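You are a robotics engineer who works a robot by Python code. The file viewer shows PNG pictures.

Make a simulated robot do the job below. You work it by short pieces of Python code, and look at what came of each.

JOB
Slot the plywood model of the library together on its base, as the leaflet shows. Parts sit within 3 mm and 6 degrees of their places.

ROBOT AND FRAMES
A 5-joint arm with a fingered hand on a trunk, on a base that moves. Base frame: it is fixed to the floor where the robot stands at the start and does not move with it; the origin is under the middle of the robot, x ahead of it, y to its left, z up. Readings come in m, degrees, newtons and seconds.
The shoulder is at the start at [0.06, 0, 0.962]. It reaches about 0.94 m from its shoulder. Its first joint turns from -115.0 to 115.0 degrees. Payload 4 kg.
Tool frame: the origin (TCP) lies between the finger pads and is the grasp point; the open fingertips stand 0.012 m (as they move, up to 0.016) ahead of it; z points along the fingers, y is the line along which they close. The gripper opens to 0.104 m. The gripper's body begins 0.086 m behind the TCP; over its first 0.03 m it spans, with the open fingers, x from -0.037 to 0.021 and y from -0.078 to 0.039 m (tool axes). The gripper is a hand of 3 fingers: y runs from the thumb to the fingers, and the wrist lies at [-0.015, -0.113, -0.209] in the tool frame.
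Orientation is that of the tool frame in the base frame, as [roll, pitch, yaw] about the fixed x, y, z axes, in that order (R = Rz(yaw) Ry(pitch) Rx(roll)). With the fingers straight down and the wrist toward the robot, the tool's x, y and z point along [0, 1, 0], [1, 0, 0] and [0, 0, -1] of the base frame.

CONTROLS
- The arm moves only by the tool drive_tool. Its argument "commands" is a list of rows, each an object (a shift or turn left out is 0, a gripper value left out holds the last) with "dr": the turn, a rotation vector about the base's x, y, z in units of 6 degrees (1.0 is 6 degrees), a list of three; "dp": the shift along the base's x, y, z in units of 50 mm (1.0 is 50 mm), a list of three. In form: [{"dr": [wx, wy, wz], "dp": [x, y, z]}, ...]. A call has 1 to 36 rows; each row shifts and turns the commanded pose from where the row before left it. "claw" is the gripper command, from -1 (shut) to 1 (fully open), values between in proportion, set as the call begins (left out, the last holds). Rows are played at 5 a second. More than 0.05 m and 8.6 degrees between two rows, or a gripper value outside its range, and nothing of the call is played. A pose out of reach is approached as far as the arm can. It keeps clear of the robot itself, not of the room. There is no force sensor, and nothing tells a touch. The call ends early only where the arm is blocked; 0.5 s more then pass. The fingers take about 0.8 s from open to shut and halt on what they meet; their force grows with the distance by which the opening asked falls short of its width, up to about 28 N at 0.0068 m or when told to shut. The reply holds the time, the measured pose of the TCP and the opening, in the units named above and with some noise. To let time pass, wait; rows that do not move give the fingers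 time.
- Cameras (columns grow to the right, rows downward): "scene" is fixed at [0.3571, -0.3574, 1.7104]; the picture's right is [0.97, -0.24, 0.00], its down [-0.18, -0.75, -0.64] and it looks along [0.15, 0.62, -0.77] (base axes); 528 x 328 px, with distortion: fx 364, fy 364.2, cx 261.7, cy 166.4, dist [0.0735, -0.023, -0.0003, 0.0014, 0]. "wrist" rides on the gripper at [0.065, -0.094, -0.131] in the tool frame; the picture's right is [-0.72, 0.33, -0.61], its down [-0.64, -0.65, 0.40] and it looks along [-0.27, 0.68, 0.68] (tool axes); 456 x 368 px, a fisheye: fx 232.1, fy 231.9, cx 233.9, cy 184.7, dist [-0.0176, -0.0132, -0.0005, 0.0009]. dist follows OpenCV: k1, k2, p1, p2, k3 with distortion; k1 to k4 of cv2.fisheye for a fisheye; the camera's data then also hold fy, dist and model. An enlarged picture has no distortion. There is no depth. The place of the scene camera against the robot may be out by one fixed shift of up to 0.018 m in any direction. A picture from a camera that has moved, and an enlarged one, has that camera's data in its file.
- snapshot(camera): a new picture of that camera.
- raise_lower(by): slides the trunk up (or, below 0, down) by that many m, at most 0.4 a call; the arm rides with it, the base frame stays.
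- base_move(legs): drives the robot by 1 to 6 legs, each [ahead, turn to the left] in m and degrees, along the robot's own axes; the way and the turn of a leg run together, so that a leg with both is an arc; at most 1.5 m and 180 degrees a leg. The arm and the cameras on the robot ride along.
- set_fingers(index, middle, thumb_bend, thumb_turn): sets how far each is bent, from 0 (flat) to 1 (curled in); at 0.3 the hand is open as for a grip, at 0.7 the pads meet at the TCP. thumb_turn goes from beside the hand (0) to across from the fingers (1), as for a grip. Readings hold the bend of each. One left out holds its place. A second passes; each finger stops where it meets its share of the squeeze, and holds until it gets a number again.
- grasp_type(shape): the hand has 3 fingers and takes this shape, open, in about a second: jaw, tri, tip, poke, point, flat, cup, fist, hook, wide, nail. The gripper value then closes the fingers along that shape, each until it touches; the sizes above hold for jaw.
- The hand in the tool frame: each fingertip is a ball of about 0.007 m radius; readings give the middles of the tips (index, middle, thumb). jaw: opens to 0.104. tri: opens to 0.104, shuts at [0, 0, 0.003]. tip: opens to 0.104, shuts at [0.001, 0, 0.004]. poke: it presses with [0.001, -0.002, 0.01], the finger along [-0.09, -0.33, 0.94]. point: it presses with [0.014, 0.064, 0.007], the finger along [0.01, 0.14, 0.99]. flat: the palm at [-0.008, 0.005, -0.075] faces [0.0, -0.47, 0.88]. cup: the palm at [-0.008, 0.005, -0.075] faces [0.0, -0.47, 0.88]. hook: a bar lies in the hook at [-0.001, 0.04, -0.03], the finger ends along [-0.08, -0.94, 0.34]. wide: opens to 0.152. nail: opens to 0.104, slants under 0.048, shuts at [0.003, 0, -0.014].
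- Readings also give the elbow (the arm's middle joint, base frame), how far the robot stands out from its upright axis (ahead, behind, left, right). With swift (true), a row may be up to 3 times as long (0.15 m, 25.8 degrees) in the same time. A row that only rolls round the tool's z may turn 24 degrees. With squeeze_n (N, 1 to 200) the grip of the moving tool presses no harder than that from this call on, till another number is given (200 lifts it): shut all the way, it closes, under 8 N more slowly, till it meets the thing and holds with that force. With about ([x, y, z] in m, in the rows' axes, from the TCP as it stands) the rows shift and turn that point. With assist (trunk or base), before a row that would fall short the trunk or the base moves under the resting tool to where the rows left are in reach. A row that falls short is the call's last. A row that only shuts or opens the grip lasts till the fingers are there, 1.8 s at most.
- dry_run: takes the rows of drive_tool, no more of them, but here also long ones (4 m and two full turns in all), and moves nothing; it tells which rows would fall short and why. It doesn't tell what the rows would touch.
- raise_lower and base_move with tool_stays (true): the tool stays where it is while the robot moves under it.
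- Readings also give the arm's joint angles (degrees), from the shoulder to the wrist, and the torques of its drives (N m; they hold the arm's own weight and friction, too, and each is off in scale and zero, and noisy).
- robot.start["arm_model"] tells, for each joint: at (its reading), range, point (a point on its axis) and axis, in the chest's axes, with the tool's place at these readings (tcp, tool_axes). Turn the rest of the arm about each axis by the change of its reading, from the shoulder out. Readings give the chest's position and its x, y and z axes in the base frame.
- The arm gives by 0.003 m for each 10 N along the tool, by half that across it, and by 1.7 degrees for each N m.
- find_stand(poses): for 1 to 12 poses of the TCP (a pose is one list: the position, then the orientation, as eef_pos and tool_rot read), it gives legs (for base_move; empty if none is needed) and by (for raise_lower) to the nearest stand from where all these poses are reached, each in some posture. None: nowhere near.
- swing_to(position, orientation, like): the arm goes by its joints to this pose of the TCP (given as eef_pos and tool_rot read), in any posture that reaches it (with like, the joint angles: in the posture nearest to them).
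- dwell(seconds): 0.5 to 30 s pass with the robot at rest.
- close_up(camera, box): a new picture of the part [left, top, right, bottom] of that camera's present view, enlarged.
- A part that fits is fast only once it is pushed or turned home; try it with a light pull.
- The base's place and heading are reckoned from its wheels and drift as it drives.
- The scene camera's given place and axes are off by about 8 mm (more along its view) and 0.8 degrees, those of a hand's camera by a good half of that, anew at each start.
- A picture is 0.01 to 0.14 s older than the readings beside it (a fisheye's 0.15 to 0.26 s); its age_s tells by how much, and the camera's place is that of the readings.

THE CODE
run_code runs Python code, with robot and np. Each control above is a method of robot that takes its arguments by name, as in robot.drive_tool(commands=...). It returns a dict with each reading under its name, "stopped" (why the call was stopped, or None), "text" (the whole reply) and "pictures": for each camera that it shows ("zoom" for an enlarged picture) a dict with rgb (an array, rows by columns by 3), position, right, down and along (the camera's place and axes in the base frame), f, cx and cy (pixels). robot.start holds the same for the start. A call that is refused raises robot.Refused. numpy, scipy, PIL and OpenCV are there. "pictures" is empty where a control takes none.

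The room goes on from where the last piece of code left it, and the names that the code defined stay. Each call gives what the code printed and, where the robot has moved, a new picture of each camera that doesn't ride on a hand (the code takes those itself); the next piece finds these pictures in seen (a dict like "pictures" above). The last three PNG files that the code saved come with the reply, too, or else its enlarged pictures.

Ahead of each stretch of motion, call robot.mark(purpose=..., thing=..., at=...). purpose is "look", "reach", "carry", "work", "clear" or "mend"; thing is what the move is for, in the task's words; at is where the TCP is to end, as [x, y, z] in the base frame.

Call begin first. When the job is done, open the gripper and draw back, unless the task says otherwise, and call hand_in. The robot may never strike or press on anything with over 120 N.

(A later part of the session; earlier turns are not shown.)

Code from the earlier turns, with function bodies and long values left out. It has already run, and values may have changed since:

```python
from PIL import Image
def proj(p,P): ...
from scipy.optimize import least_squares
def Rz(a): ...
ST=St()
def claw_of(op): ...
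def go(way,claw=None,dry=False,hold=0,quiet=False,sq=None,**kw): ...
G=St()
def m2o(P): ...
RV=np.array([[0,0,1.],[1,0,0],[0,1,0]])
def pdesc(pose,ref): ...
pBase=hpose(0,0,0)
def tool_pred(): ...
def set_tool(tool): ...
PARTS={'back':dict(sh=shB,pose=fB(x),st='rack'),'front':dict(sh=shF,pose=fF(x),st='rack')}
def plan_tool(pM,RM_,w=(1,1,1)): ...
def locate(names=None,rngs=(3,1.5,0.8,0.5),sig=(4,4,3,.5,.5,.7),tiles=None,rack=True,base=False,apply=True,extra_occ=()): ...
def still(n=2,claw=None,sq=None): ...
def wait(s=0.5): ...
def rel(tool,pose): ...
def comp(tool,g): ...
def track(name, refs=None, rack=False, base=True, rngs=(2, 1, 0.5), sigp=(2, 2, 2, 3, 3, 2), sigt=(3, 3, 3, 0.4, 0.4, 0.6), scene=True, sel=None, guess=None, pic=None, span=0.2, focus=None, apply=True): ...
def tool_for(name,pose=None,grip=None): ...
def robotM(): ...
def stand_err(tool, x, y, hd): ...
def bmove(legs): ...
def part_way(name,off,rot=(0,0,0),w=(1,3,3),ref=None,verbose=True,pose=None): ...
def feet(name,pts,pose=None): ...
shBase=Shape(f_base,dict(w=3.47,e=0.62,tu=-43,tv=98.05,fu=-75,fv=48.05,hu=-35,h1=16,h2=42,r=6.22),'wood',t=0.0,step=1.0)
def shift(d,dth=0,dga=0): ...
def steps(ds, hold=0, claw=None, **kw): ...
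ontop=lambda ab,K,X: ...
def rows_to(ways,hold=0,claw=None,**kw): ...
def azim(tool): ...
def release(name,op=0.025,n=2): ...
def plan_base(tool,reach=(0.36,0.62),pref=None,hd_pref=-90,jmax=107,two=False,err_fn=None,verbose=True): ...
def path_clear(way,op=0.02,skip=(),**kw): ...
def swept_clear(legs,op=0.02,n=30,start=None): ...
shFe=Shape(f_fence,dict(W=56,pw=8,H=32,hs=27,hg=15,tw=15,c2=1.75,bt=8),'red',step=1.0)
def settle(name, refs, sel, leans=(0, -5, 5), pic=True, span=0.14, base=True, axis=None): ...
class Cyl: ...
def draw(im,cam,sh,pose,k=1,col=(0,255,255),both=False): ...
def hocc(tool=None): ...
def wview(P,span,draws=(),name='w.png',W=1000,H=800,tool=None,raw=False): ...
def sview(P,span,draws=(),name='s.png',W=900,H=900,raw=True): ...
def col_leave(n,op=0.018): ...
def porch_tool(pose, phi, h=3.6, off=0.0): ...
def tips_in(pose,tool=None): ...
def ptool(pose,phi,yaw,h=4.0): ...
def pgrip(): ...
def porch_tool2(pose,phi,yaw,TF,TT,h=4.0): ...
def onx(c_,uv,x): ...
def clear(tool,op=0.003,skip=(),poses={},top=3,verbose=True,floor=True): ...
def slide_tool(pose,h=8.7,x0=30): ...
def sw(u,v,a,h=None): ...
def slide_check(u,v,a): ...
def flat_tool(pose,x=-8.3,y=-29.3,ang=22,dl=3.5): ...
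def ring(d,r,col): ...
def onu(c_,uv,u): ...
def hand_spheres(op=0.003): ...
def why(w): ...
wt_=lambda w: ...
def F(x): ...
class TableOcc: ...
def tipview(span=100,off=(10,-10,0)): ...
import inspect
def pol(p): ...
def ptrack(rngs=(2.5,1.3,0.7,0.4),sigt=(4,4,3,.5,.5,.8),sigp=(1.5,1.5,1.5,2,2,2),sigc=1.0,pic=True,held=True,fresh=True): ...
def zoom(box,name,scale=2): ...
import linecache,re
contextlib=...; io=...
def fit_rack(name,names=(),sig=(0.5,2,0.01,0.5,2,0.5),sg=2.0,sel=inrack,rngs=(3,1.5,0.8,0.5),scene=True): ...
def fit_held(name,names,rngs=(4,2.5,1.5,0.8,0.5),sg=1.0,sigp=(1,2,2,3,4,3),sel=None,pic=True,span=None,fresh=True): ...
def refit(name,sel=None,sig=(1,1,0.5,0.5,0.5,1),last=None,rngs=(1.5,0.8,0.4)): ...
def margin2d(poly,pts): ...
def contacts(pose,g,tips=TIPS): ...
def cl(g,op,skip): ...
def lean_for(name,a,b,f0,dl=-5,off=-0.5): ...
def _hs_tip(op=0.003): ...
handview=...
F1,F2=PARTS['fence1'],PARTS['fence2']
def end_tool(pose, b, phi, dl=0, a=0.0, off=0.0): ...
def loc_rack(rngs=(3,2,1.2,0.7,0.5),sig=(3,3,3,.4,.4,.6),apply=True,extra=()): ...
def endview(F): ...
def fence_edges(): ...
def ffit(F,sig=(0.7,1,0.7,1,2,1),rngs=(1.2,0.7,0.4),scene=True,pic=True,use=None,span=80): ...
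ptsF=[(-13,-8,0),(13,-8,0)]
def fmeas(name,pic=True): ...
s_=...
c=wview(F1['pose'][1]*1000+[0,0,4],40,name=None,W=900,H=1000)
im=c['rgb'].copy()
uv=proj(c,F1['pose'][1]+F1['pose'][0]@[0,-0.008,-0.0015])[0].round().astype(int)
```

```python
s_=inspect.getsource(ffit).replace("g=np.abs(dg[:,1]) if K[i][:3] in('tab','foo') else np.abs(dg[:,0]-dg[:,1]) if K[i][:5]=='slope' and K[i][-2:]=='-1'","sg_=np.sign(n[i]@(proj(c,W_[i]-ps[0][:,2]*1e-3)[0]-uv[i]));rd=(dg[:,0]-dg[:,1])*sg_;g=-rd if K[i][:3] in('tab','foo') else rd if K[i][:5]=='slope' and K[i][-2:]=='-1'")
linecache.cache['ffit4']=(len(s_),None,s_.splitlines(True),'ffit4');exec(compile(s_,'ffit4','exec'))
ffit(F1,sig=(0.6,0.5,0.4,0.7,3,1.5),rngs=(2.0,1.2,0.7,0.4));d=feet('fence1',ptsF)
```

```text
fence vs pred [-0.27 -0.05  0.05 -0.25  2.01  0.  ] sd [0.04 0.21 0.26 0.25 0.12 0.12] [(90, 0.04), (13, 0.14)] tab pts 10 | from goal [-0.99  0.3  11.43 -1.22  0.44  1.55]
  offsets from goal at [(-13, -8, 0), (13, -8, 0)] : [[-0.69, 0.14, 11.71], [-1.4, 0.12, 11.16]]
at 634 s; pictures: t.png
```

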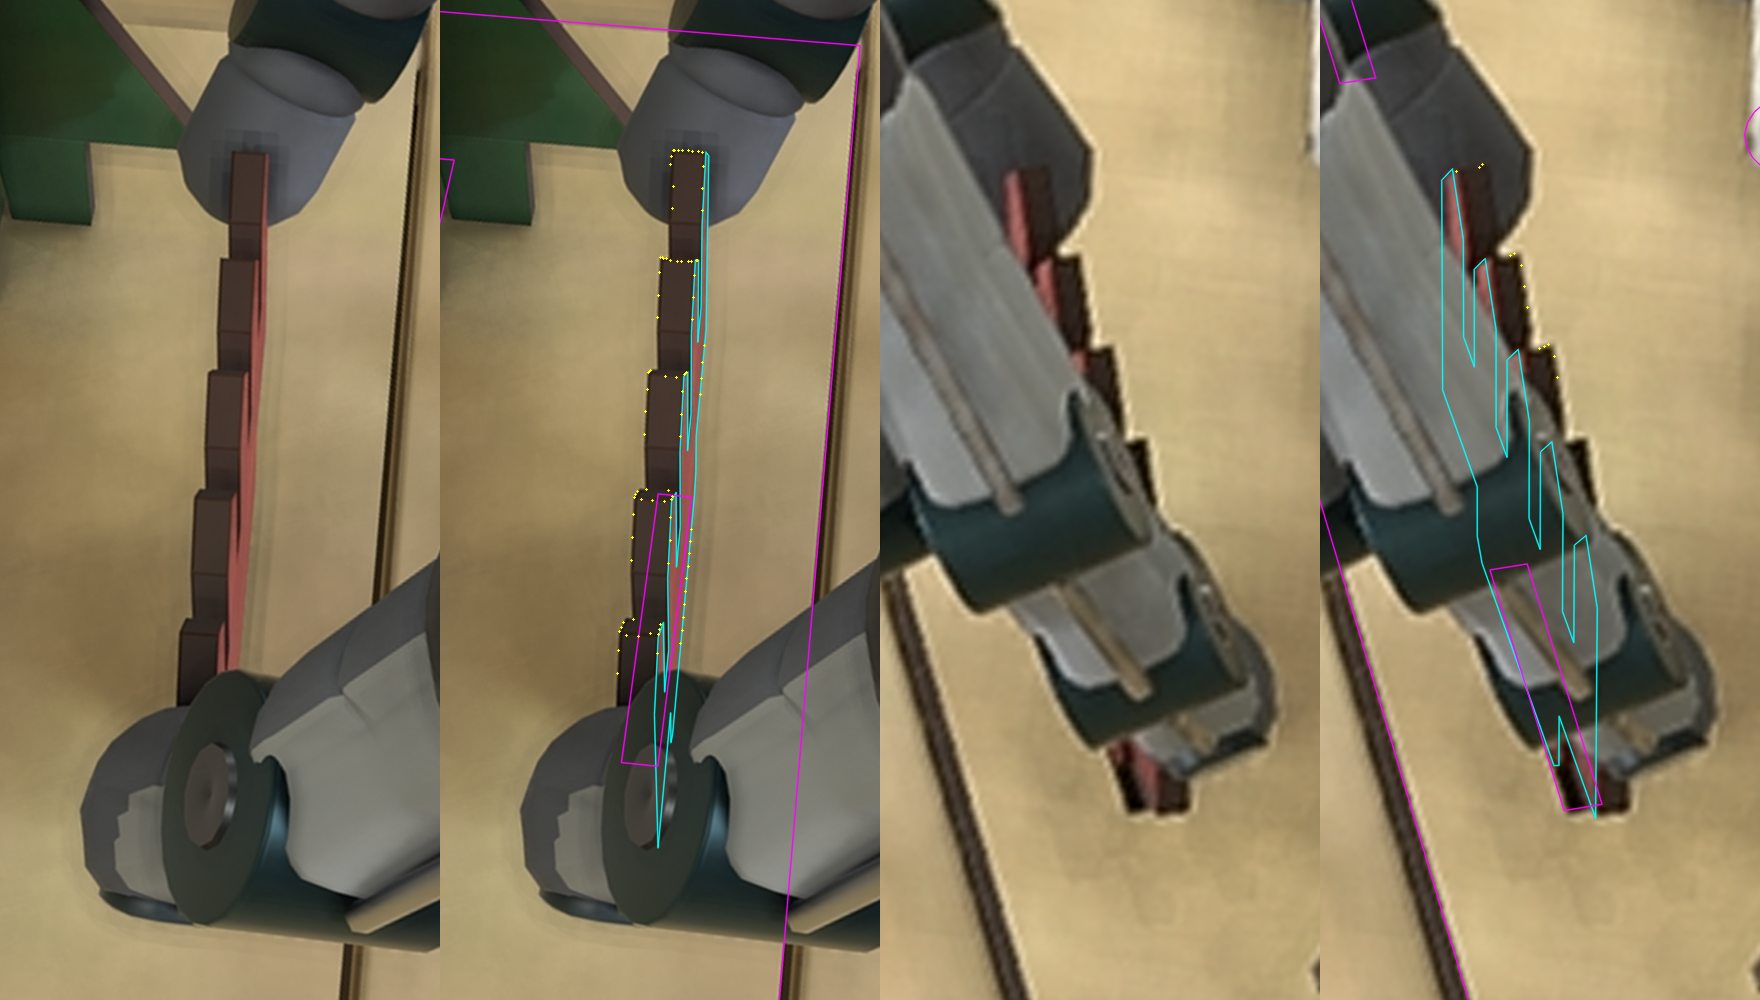

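```python
w_=part_way('fence1',[0,0,9.3],w=(1.5,1,4))
rows_to([w_],hold=1)
def fmeas(name,pic=True):
    F=PARTS[name];wait();hp=[(shFe,comp(tool_pred(),F['grip']))]
    with contextlib.redirect_stdout(io.StringIO()) as f:locate(['porch','roof'],rngs=(2.5,1.3,0.7,0.4),sig=(2,2,2,.3,.3,.4),rack=False,base=True,extra_occ=hp+hocc())
    print(f.getvalue().split('\n')[0],f.getvalue().split('\n')[1][:70]);ffit(F,pic=pic,sig=(0.5,0.4,0.3,0.6,2,1.2),rngs=(1.6,1.0,0.6,0.4));return feet(name,ptsF)
d=fmeas('fence1')
```

```text
plan: off [0, 0, 9.3] orientation left over [ 0.15 -0.52  0.04] th,ga 132.97 45.2
porch:221/0.48 roof:265/0.13 base:247/0.25 tool moved vs prediction [-0.19 -0.18  0.08 -0.43  0.06 -0.05] sd [0.0
fence vs pred [ 0.26  0.12  0.04  0.6  -0.07 -0.42] sd [0.03 0.15 0.19 0.24 0.12 0.11] [(87, 0.04), (32, 0.19)] tab pts 10 | from goal [ 0.   -0.04  9.41  0.33 -0.52 -0.44]
  offsets from goal at [(-13, -8, 0), (13, -8, 0)] : [[-0.03, 0.01, 9.34], [0.18, 0.01, 9.49]]
at 635 s; pictures: scene, t.png
```

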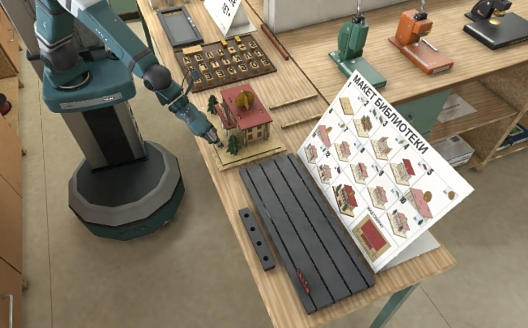

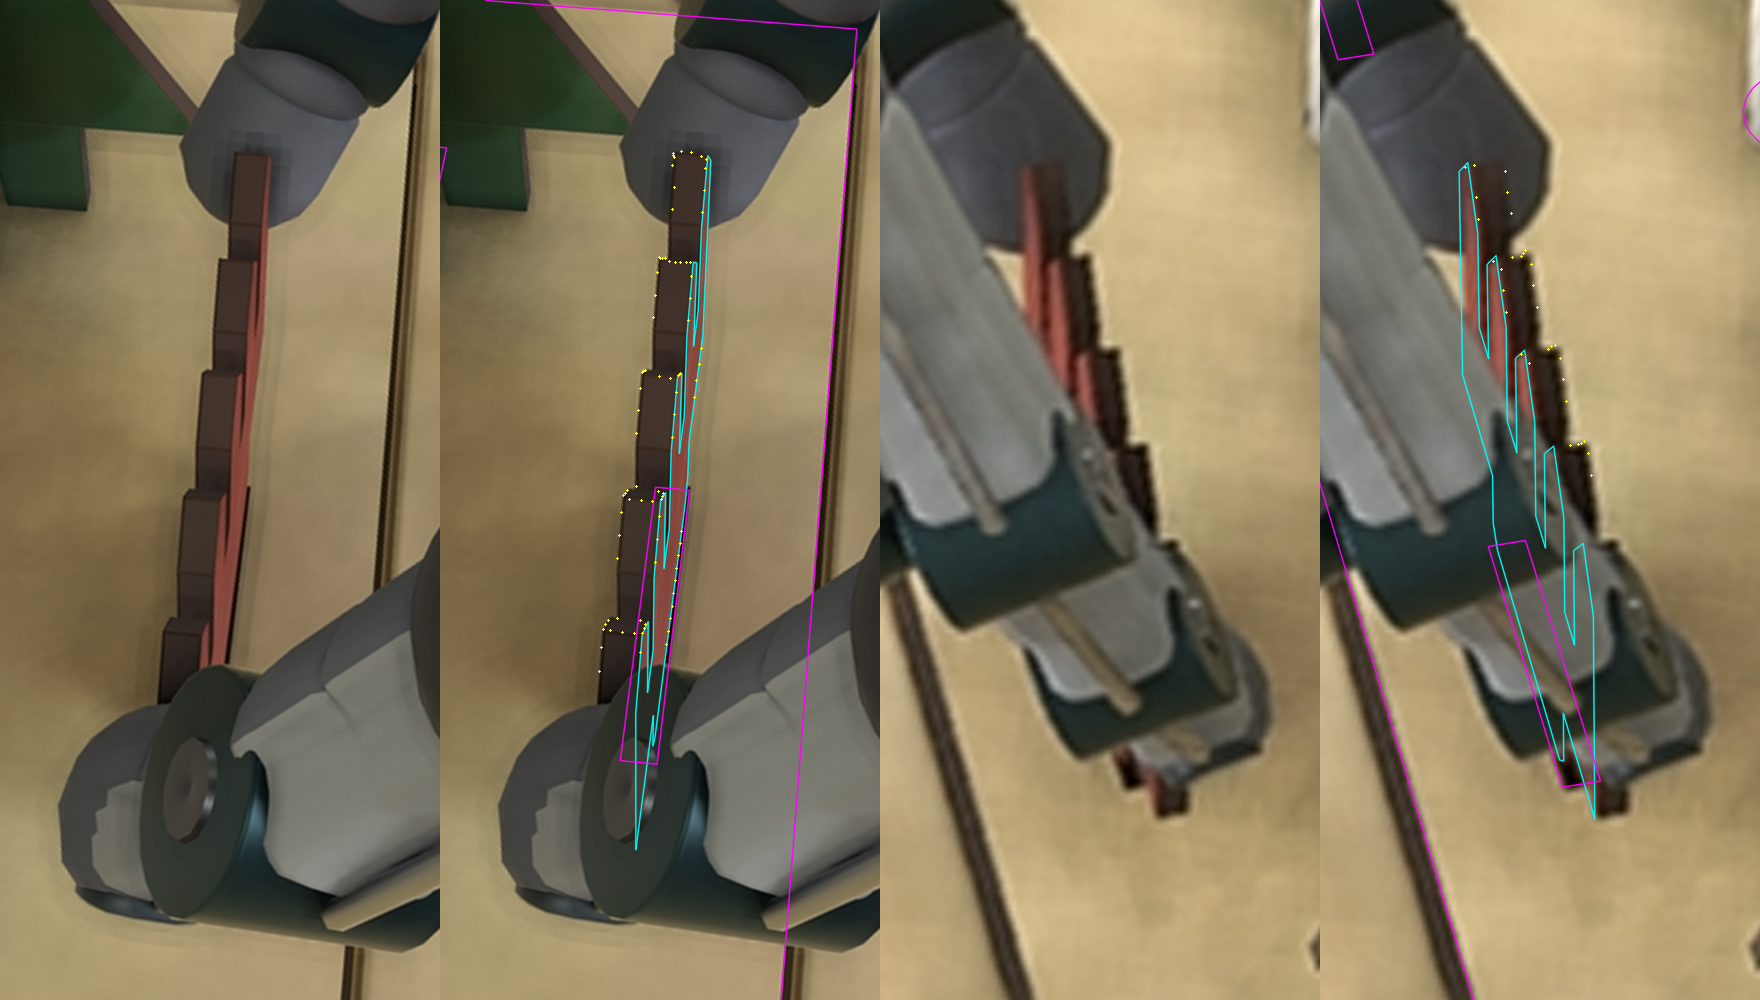

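```python
steps([[-0.05,0,-1.2],[-0.05,0,-3.5]]);d=fmeas('fence1')
```

```text
porch:215/0.26 roof:259/0.27 base:181/0.17 tool moved vs prediction [ 0.45 -0.08 -0.15 -0.02  0.02 -0.01] sd [0.0
fence vs pred [ 0.53 -0.84  0.04  0.39  2.12 -0.91] sd [0.04 0.13 0.16 0.21 0.26 0.12] [(83, 0.05), (37, 0.22)] tab pts 0 | from goal [ 0.15 -0.82  5.81  0.68  1.63 -1.37]
  offsets from goal at [(-13, -8, 0), (13, -8, 0)] : [[-0.39, -0.72, 5.67], [0.23, -0.73, 5.97]]
at 637 s; pictures: scene, t.png
```

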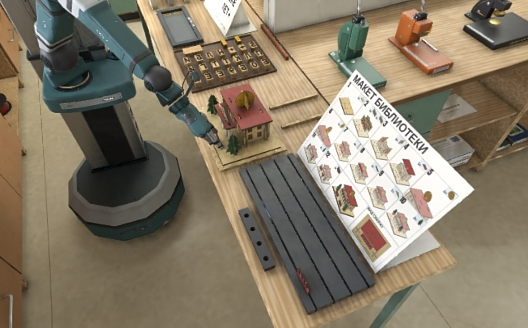

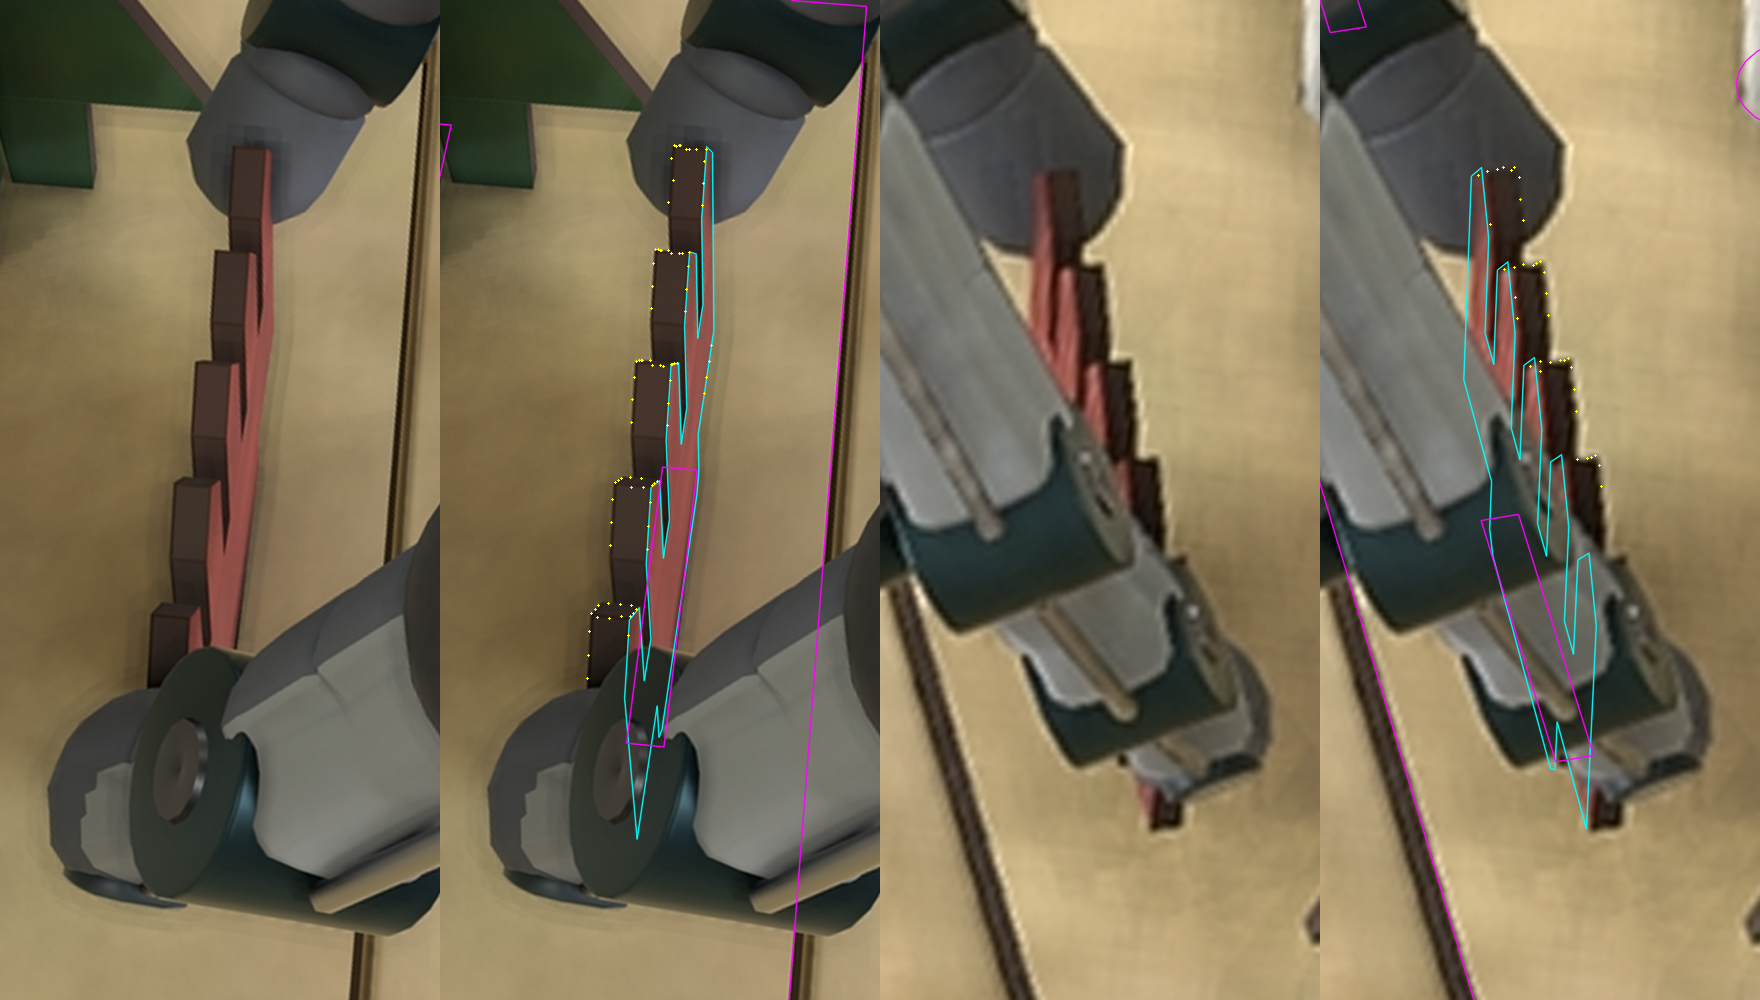

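```python
steps([[-0.5,0.2,-2.0],[-0.8,0.3,-4.2],[-0.9,0.3,-6.3]],hold=1);d=fmeas('fence1')
t=tool_pred()
for op in(0.062,0.066):clear(t,op,skip=['fence1'])
```

```text
porch:211/0.37 roof:243/0.20 base:200/0.14 tool moved vs prediction [ 0.21 -0.28  0.1  -0.04 -0.01  0.04] sd [0.0
fence vs pred [-0.55  0.45 -0.03 -0.44 -2.54  0.43] sd [0.15 0.16 0.2  0.24 1.08 0.13] [(72, 0.04), (14, 0.17)] tab pts 0 | from goal [-0.17 -0.52 -0.42  0.22 -0.92 -0.95]
  offsets from goal at [(-13, -8, 0), (13, -8, 0)] : [[-0.25, -0.49, -0.48], [0.18, -0.49, -0.37]]
  clearance [(6.7, 'treeB2', 'index0'), (12.6, 'base', 'thumb0'), (23.2, 'treeA2', 'index0')]
  clearance [(5.3, 'treeB2', 'index0'), (12.6, 'base', 'thumb0'), (23.3, 'treeA2', 'index0')]
at 638 s; pictures: scene, t.png
```

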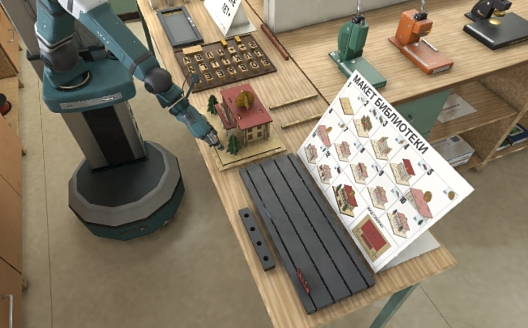

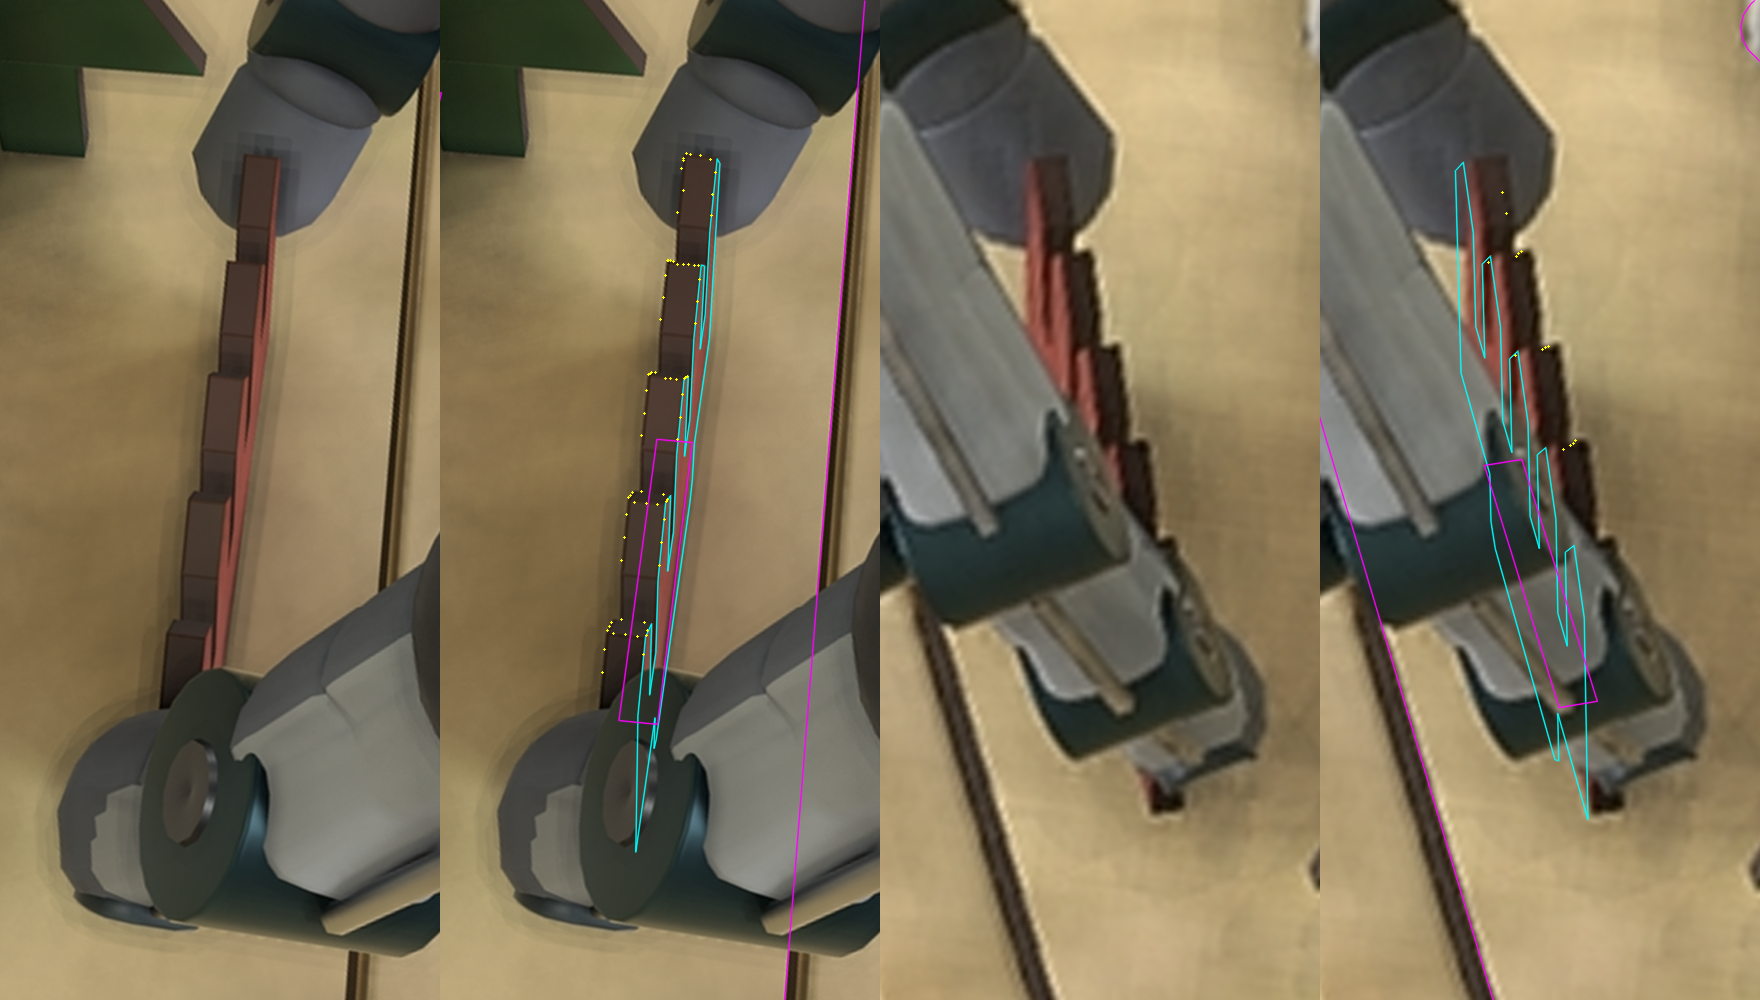

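```python
release('fence',op=0.065,n=2);F1['st']='placed'
way=[shift([-8,0,12]),shift([-32,0,42]),shift([-46,0,62])]
if path_clear(way,0.066,blend=0.01)>2:
    go(way,v=0.028,blend=0.01);wait()
    settle('fence1',['porch','roof'],ontop,leans=(0,),pic=False)
    c=wview((-75,-48,15),110,draws=['fence1'],name='w.png',W=700,H=700)
    c=sview((-75,-48,15),100,draws=['fence1'],name='s.png',W=600,H=600)
```

```text
arm path hand clearance (5.5, [-79.0, -49.0, 27.0]) part None largest u -79
t 641.0 p [0.3607 0.3561 0.9587] dp(mm) [ 4.94  1.44 -2.53] dR [-0.07  0.48  0.81] open 0.069 J [-33.5, 17.9, 102.3, 13.0, 44.7] tq [0.42, -17.01, -8.14, -0.84, -0.12] chest [-0.0091, 0.9241, 0.9646]
porch:218/0.11 roof:283/0.38 base:460/0.13
tool moved vs prediction [ 0.25 -0.4   1.03  0.5  -0.08  0.03] sd [0.02 0.04 0.04 0.01 0.02 0.01] 
 tool in M [-122.58  -48.97   85.92] rot [ 23.51 -25.1  -92.4 ]
fence1 scores [196] from goal [ 0.16 -0.86 -0.69 -0.02 -0.19 -1.05]
at 641 s; pictures: scene, w.png, s.png
```

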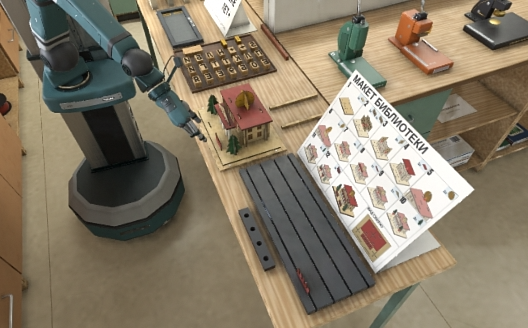

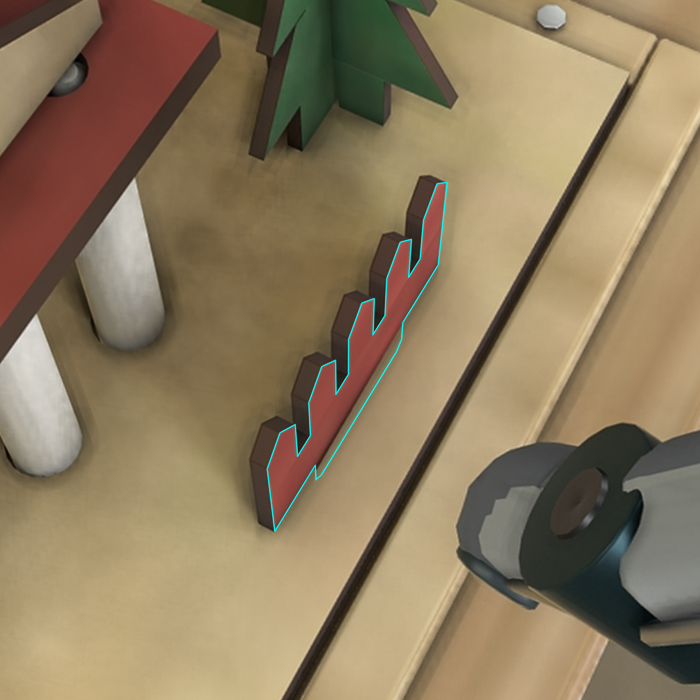

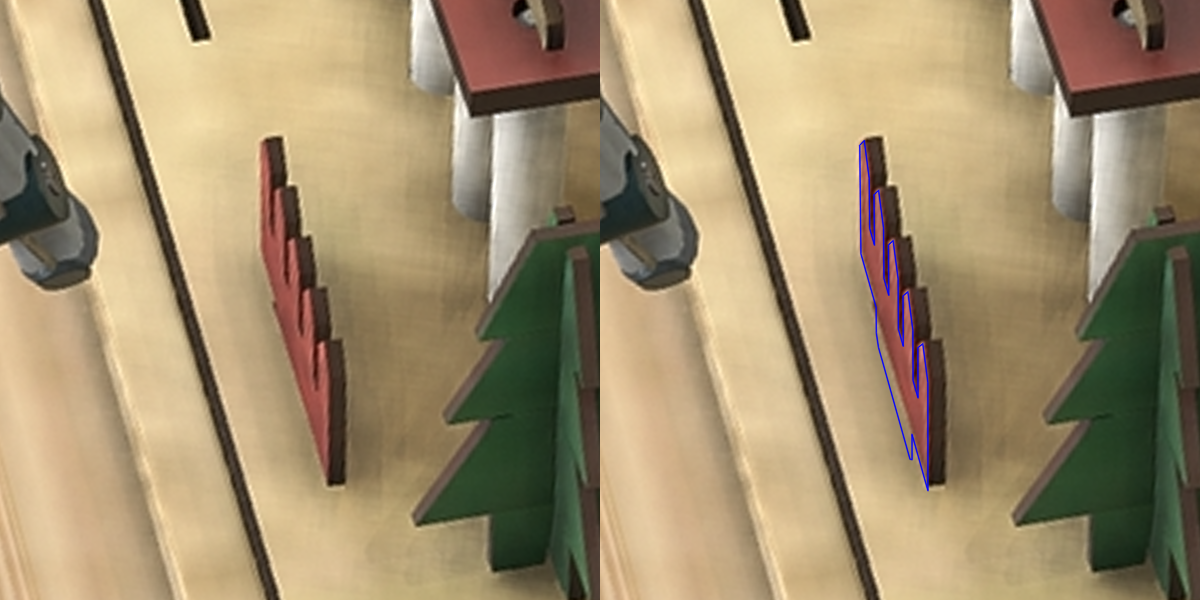

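```python
shFe.par.update(H=30.6,hs=25.6,hg=13.6);shFe.build()
for F in(F1,F2):F['pose']=comp(F['pose'],(np.eye(3),np.array([0,0.0005,0])))
print(pdesc(F2['pose'],(RV,np.zeros(3))))
gF=end_tool(F2['pose'],21.2,30,-0.7);print(azim(gF))
legs=plan_base(gF,reach=(0.45,0.62),pref=0.58,hd_pref=-92,jmax=99)
robot.mark(purpose='reach',thing='fence',at=list(map(float,m2o(gF[1]))))
if swept_clear(legs,0.069)>20:
    bmove(legs);print(stand_err(gF,*robotM()))
    wh=plan_tool(gF[1]+[-0.03,0,0.042],gF[0])[0]
    if path_clear([wh],0.069)>15:
        go([wh],sq=8,v=0.03);wait()
        print(ST.r['opening'],ST.r['fingertips'],ST.r['bend'])
        handview(span=150,off=(12,0,-20),draws=['fence2'])
```

```text
[ -34.57 -545.25    0.54    0.06    0.17    0.1 ]
(np.float64(-57.104324107815785), np.float64(46.599811142797876))
legs [[0.416, 3.11]] cost 0.03 from [ -0.46    0.537 -93.411] to [ -0.474   0.121 -90.301] err,reach,J1 [ -0.      0.585 -33.43 ] margins leg/table/back [0.456, 0.115, 0.186]
   drive hand clearance (57.0, [-120.0, -142.0, 86.0]) part None largest u -105
base planned [ -0.4736   0.1212 -90.301 ] reckoned [ -0.4722   0.1176 -90.0181]
t 644.8 p [ 0.4004 -0.0404  0.9579] dp(mm) [ 3.78  1.95 -3.33] dR [-0.1   0.48  0.92] open 0.069 J [-33.6, 17.9, 102.2, 13.0, 44.7] tq [-0.03, -16.6, -8.34, -0.77, -0.12] chest [-0.0013, 0.5045, 0.964]
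(np.float64(-0.05414630751403138), np.float64(0.5805323385821062), np.float64(-33.201083317596044))
   arm path hand clearance (38.4, [-66.0, -545.0, 67.0]) part None largest u -66
t 646.5 p [ 0.4411 -0.1379  0.9406] dp(mm) [ 5.5   0.49 -1.23] dR [0.16 0.38 0.6 ] open 0.069 J [-31.7, 35.5, 77.7, 19.9, 41.9] tq [0.35, -21.6, -8.33, -0.83, -0.12] chest [-0.0012, 0.5045, 0.964]
0.069 [[0.0006, 0.0397, 0.0043], [-0.0092, -0.003, -0.0469], [0.0002, -0.0408, 0.0032]] [0.44, 0.93, 0.43, 1.0]
at 647 s; pictures: scene, t.png
```

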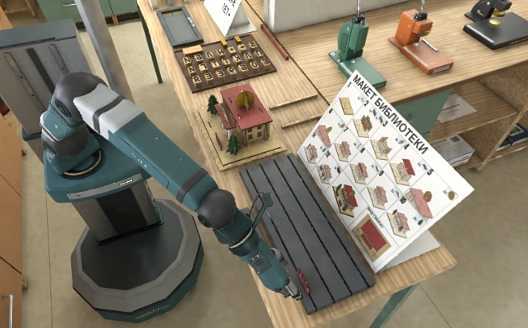

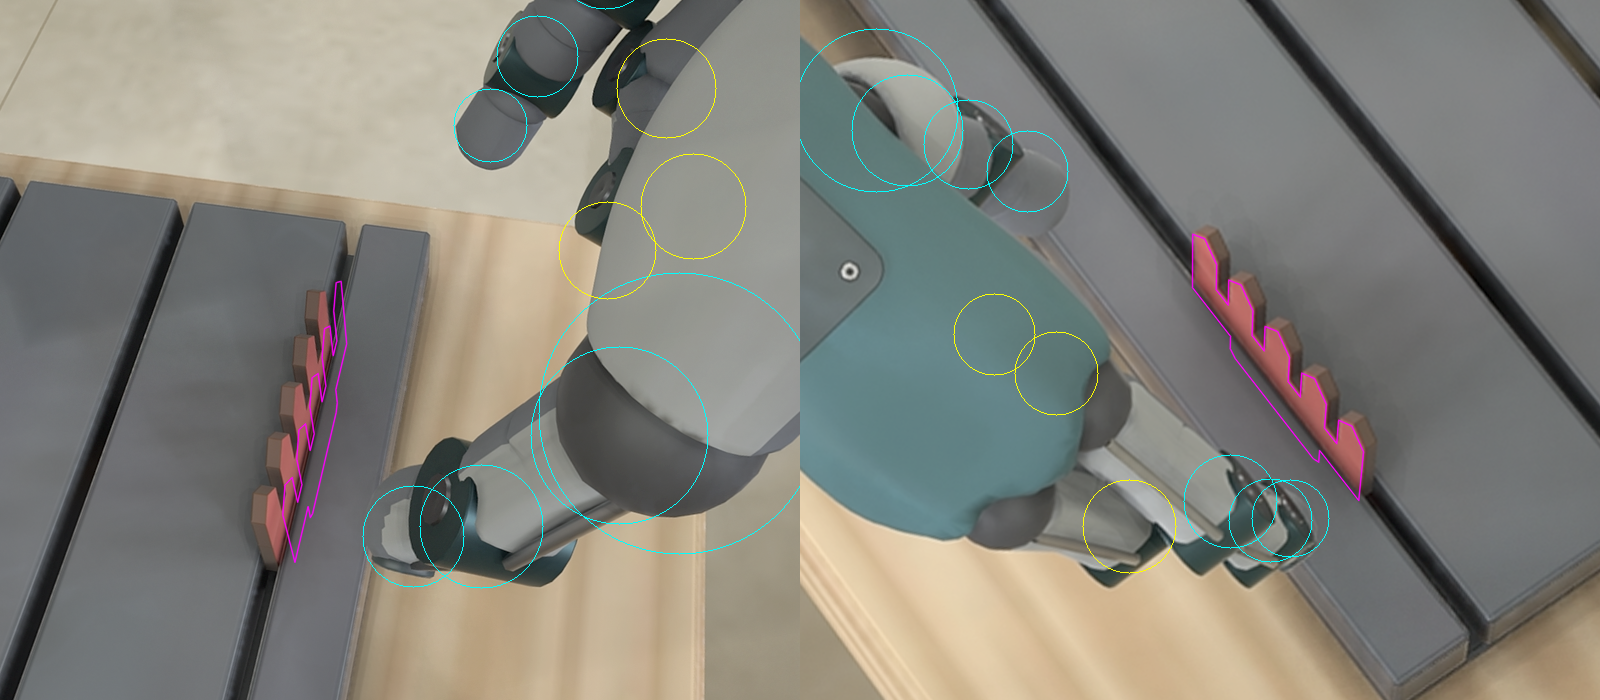

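```python
t=tool_pred();set_tool((t[0],t[1]+np.array([-0.003,-0.002,0])))
tool=locate(['fence2'],rngs=(3,2,1.2,0.7,0.5),sig=(4,4,2,.4,.4,.6),extra_occ=hocc())
print(stand_err(gF,*robotM()))
handview(span=150,off=(12,0,-20),draws=['fence2'])
```

```text
fence2:194/0.14 rack:460/0.39
tool moved vs prediction [-0.31  0.35  1.86 -0.   -0.09 -0.22] sd [0.04 0.15 0.33 0.12 0.09 0.05] 
 tool in M [ -69.41 -546.89   68.37] rot [ 21.74 -23.96 -89.04]
(np.float64(-0.22754481427712392), np.float64(0.5810047319943452), np.float64(-33.52746242500308))
at 647 s; pictures: t.png
```

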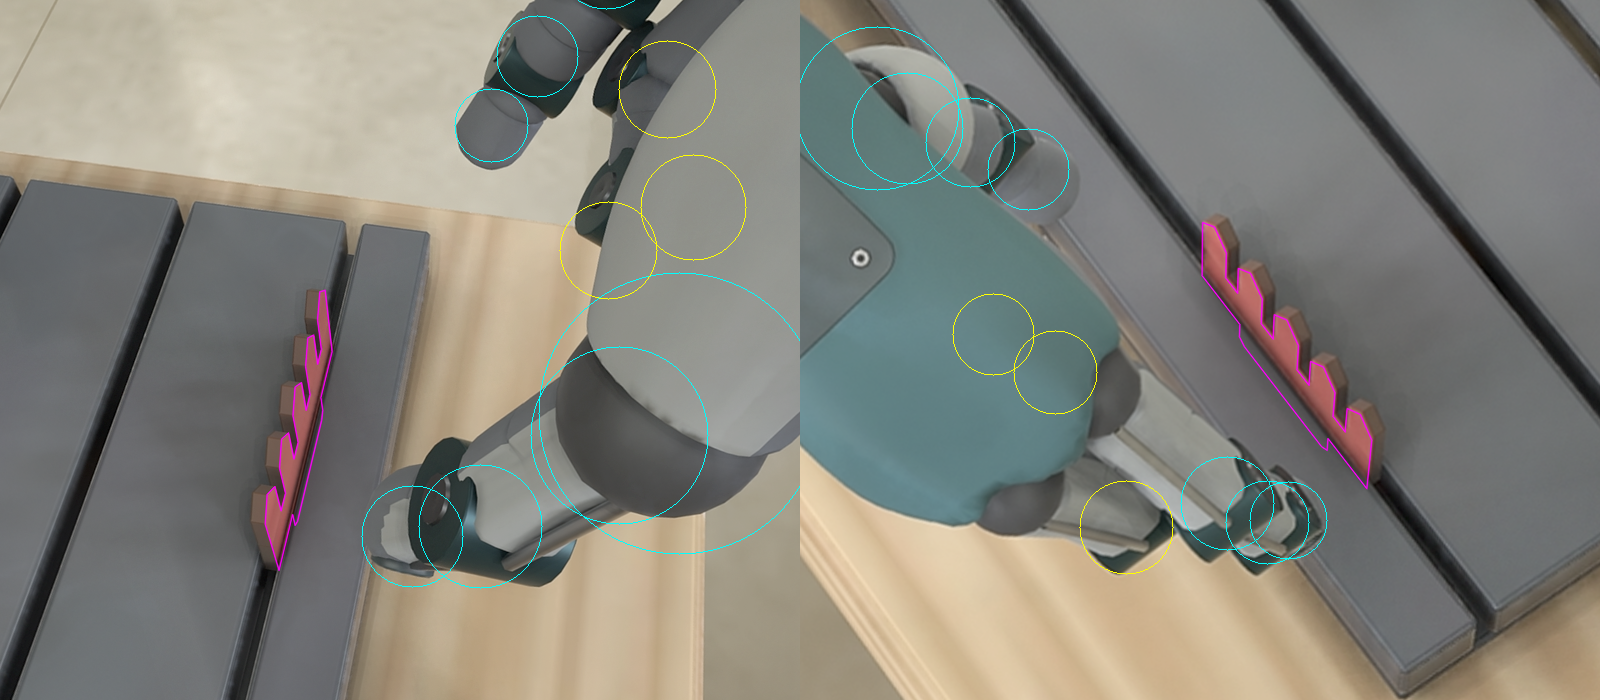

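```python
ph=least_squares(lambda f:stand_err(end_tool(F2['pose'],21.0,f[0],-0.7),*robotM())[0],[30.]).x[0];gF=end_tool(F2['pose'],21.0,ph,-0.7,off=-0.3);print(ph)
w2_,e=plan_tool(gF[1],gF[0],(2,1,3));print(e)
way=[(w2_[0]+Rz(G.a)@[-0.003,0,0.02],w2_[1],w2_[2]),w2_]
if path_clear(way,0.066,blend=0.008)>2.5:
    go(way,v=0.018,blend=0.008,quiet=True);wait()
    tool=loc_rack(rngs=(2,1.2,0.7,0.5),sig=(2,1.5,1,.3,.3,.4));print((tool[1]-gF[1])*1000,tips_in(F2['pose']),ST.r['fingertips'])
    endview(F2);Image.open('t.png').save('a.png');handview(span=100,off=(0,0,0),draws=['fence2'])
```

```text
30.220348712751566
[-0.0028  0.0174 -0.0024]
   arm path hand clearance (5.5, [-37.0, -545.0, 28.0]) part None largest u -36
rack:471/0.42
moved [-0.62  1.54 -1.7  -0.2  -0.17 -0.01] sd [0.05 0.28 0.2  0.06 0.06 0.03] tool [ -37.03 -543.7    22.62]
[-0.6245  1.5389 -1.6975] [[-38.2  19.2  -0.1]
 [  5.3  57.8 -34.2]
 [ 42.3  18.8  -0.5]] [[0.0006, 0.0397, 0.0043], [-0.0092, -0.003, -0.0469], [0.0002, -0.0408, 0.0032]]
at 649 s; pictures: scene, a.png, t.png
```

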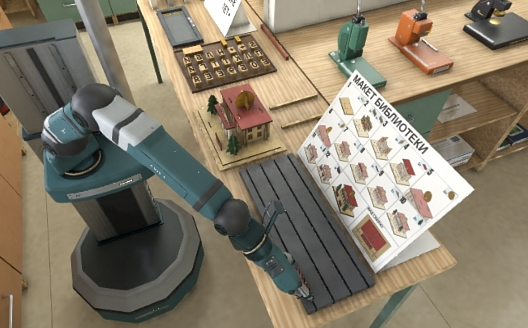

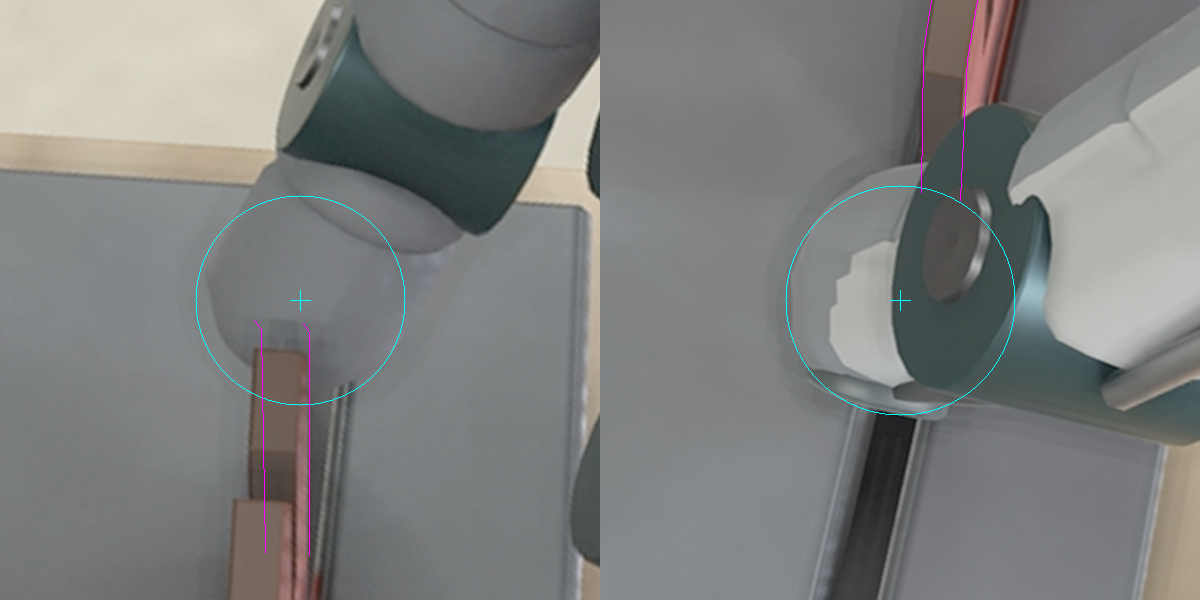

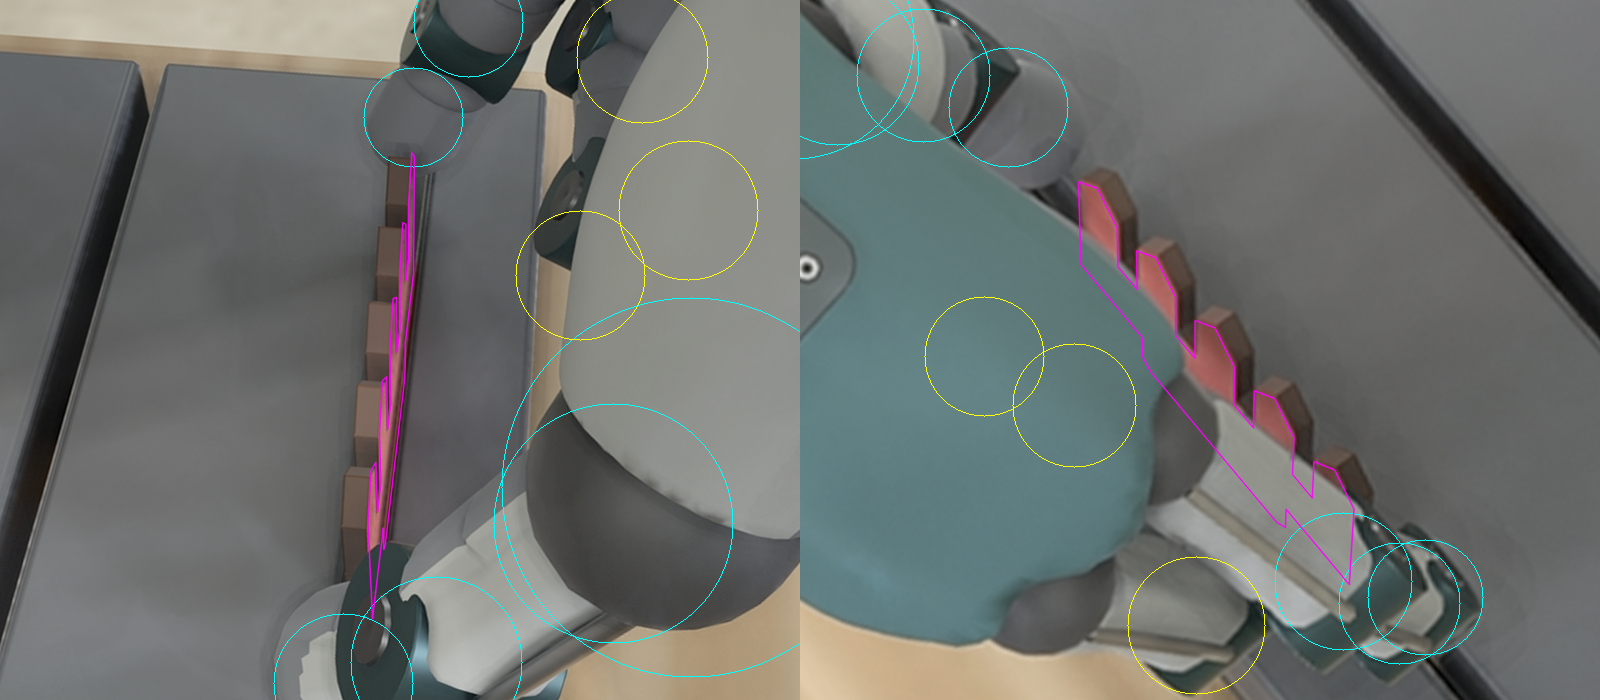

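```python
steps([[0.6,-1.2,1.4]],hold=1);wait()
tool=loc_rack(rngs=(2,1.2,0.7,0.5),sig=(1,0.8,0.8,.2,.2,.3));ffit(F2,sig=(0.5,0.8,0.8,0.3,0.5,0.4),rngs=(1.5,1,0.6,0.4),scene=False,pic=False)
Tp=tips_in(F2['pose']);print(Tp);endview(F2)
if np.abs(Tp[[0,2],2]).max()<1.15:
    still(4,claw=claw_of(0.050),sq=5);F2['grip']=rel(tool_pred(),F2['pose']);F2['st']='held'
    print(ST.r['opening'],ST.r['bend'],tips_in(F2['pose']))
    robot.mark(purpose='carry',thing='fence',at=list(map(float,m2o(tool_for('fence2')[1]))))
    steps([[0,0,1.5],[0,0,4]]);wait();print(ST.r['opening'],ST.r['fingertips'])
    F2['pose']=comp(tool_pred(),F2['grip'])
    handview(span=100,off=(0,0,0),draws=['fence2'])
```

```text
rack:478/0.42
moved [ 0.08 -0.17 -0.61 -0.04 -0.03 -0.02] sd [0.04 0.24 0.17 0.05 0.06 0.03] tool [ -36.36 -545.07   23.41]
fence vs pred [-0.13  0.57 -0.54 -0.18  0.16  0.08] sd [0.08 0.32 0.43 0.24 0.47 0.12] [(82, 0.08)] tab pts 0 | from goal [  40.24 -592.8     0.01   -0.12    0.33    0.18]
[[-40.1  20.5   0.6]
 [  3.3  59.1 -33.5]
 [ 40.4  20.3   0.4]]
0.0513 [0.51, 0.98, 0.49, 1.0] [[-31.3  20.7  -0.1]
 [  3.1  65.8 -37. ]
 [ 34.5  19.9   0.2]]
0.0514 [[0.0001, 0.0309, 0.0036], [-0.0094, -0.0015, -0.0566], [-0.0002, -0.0349, 0.0035]]
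at 653 s; pictures: scene, t.png
```

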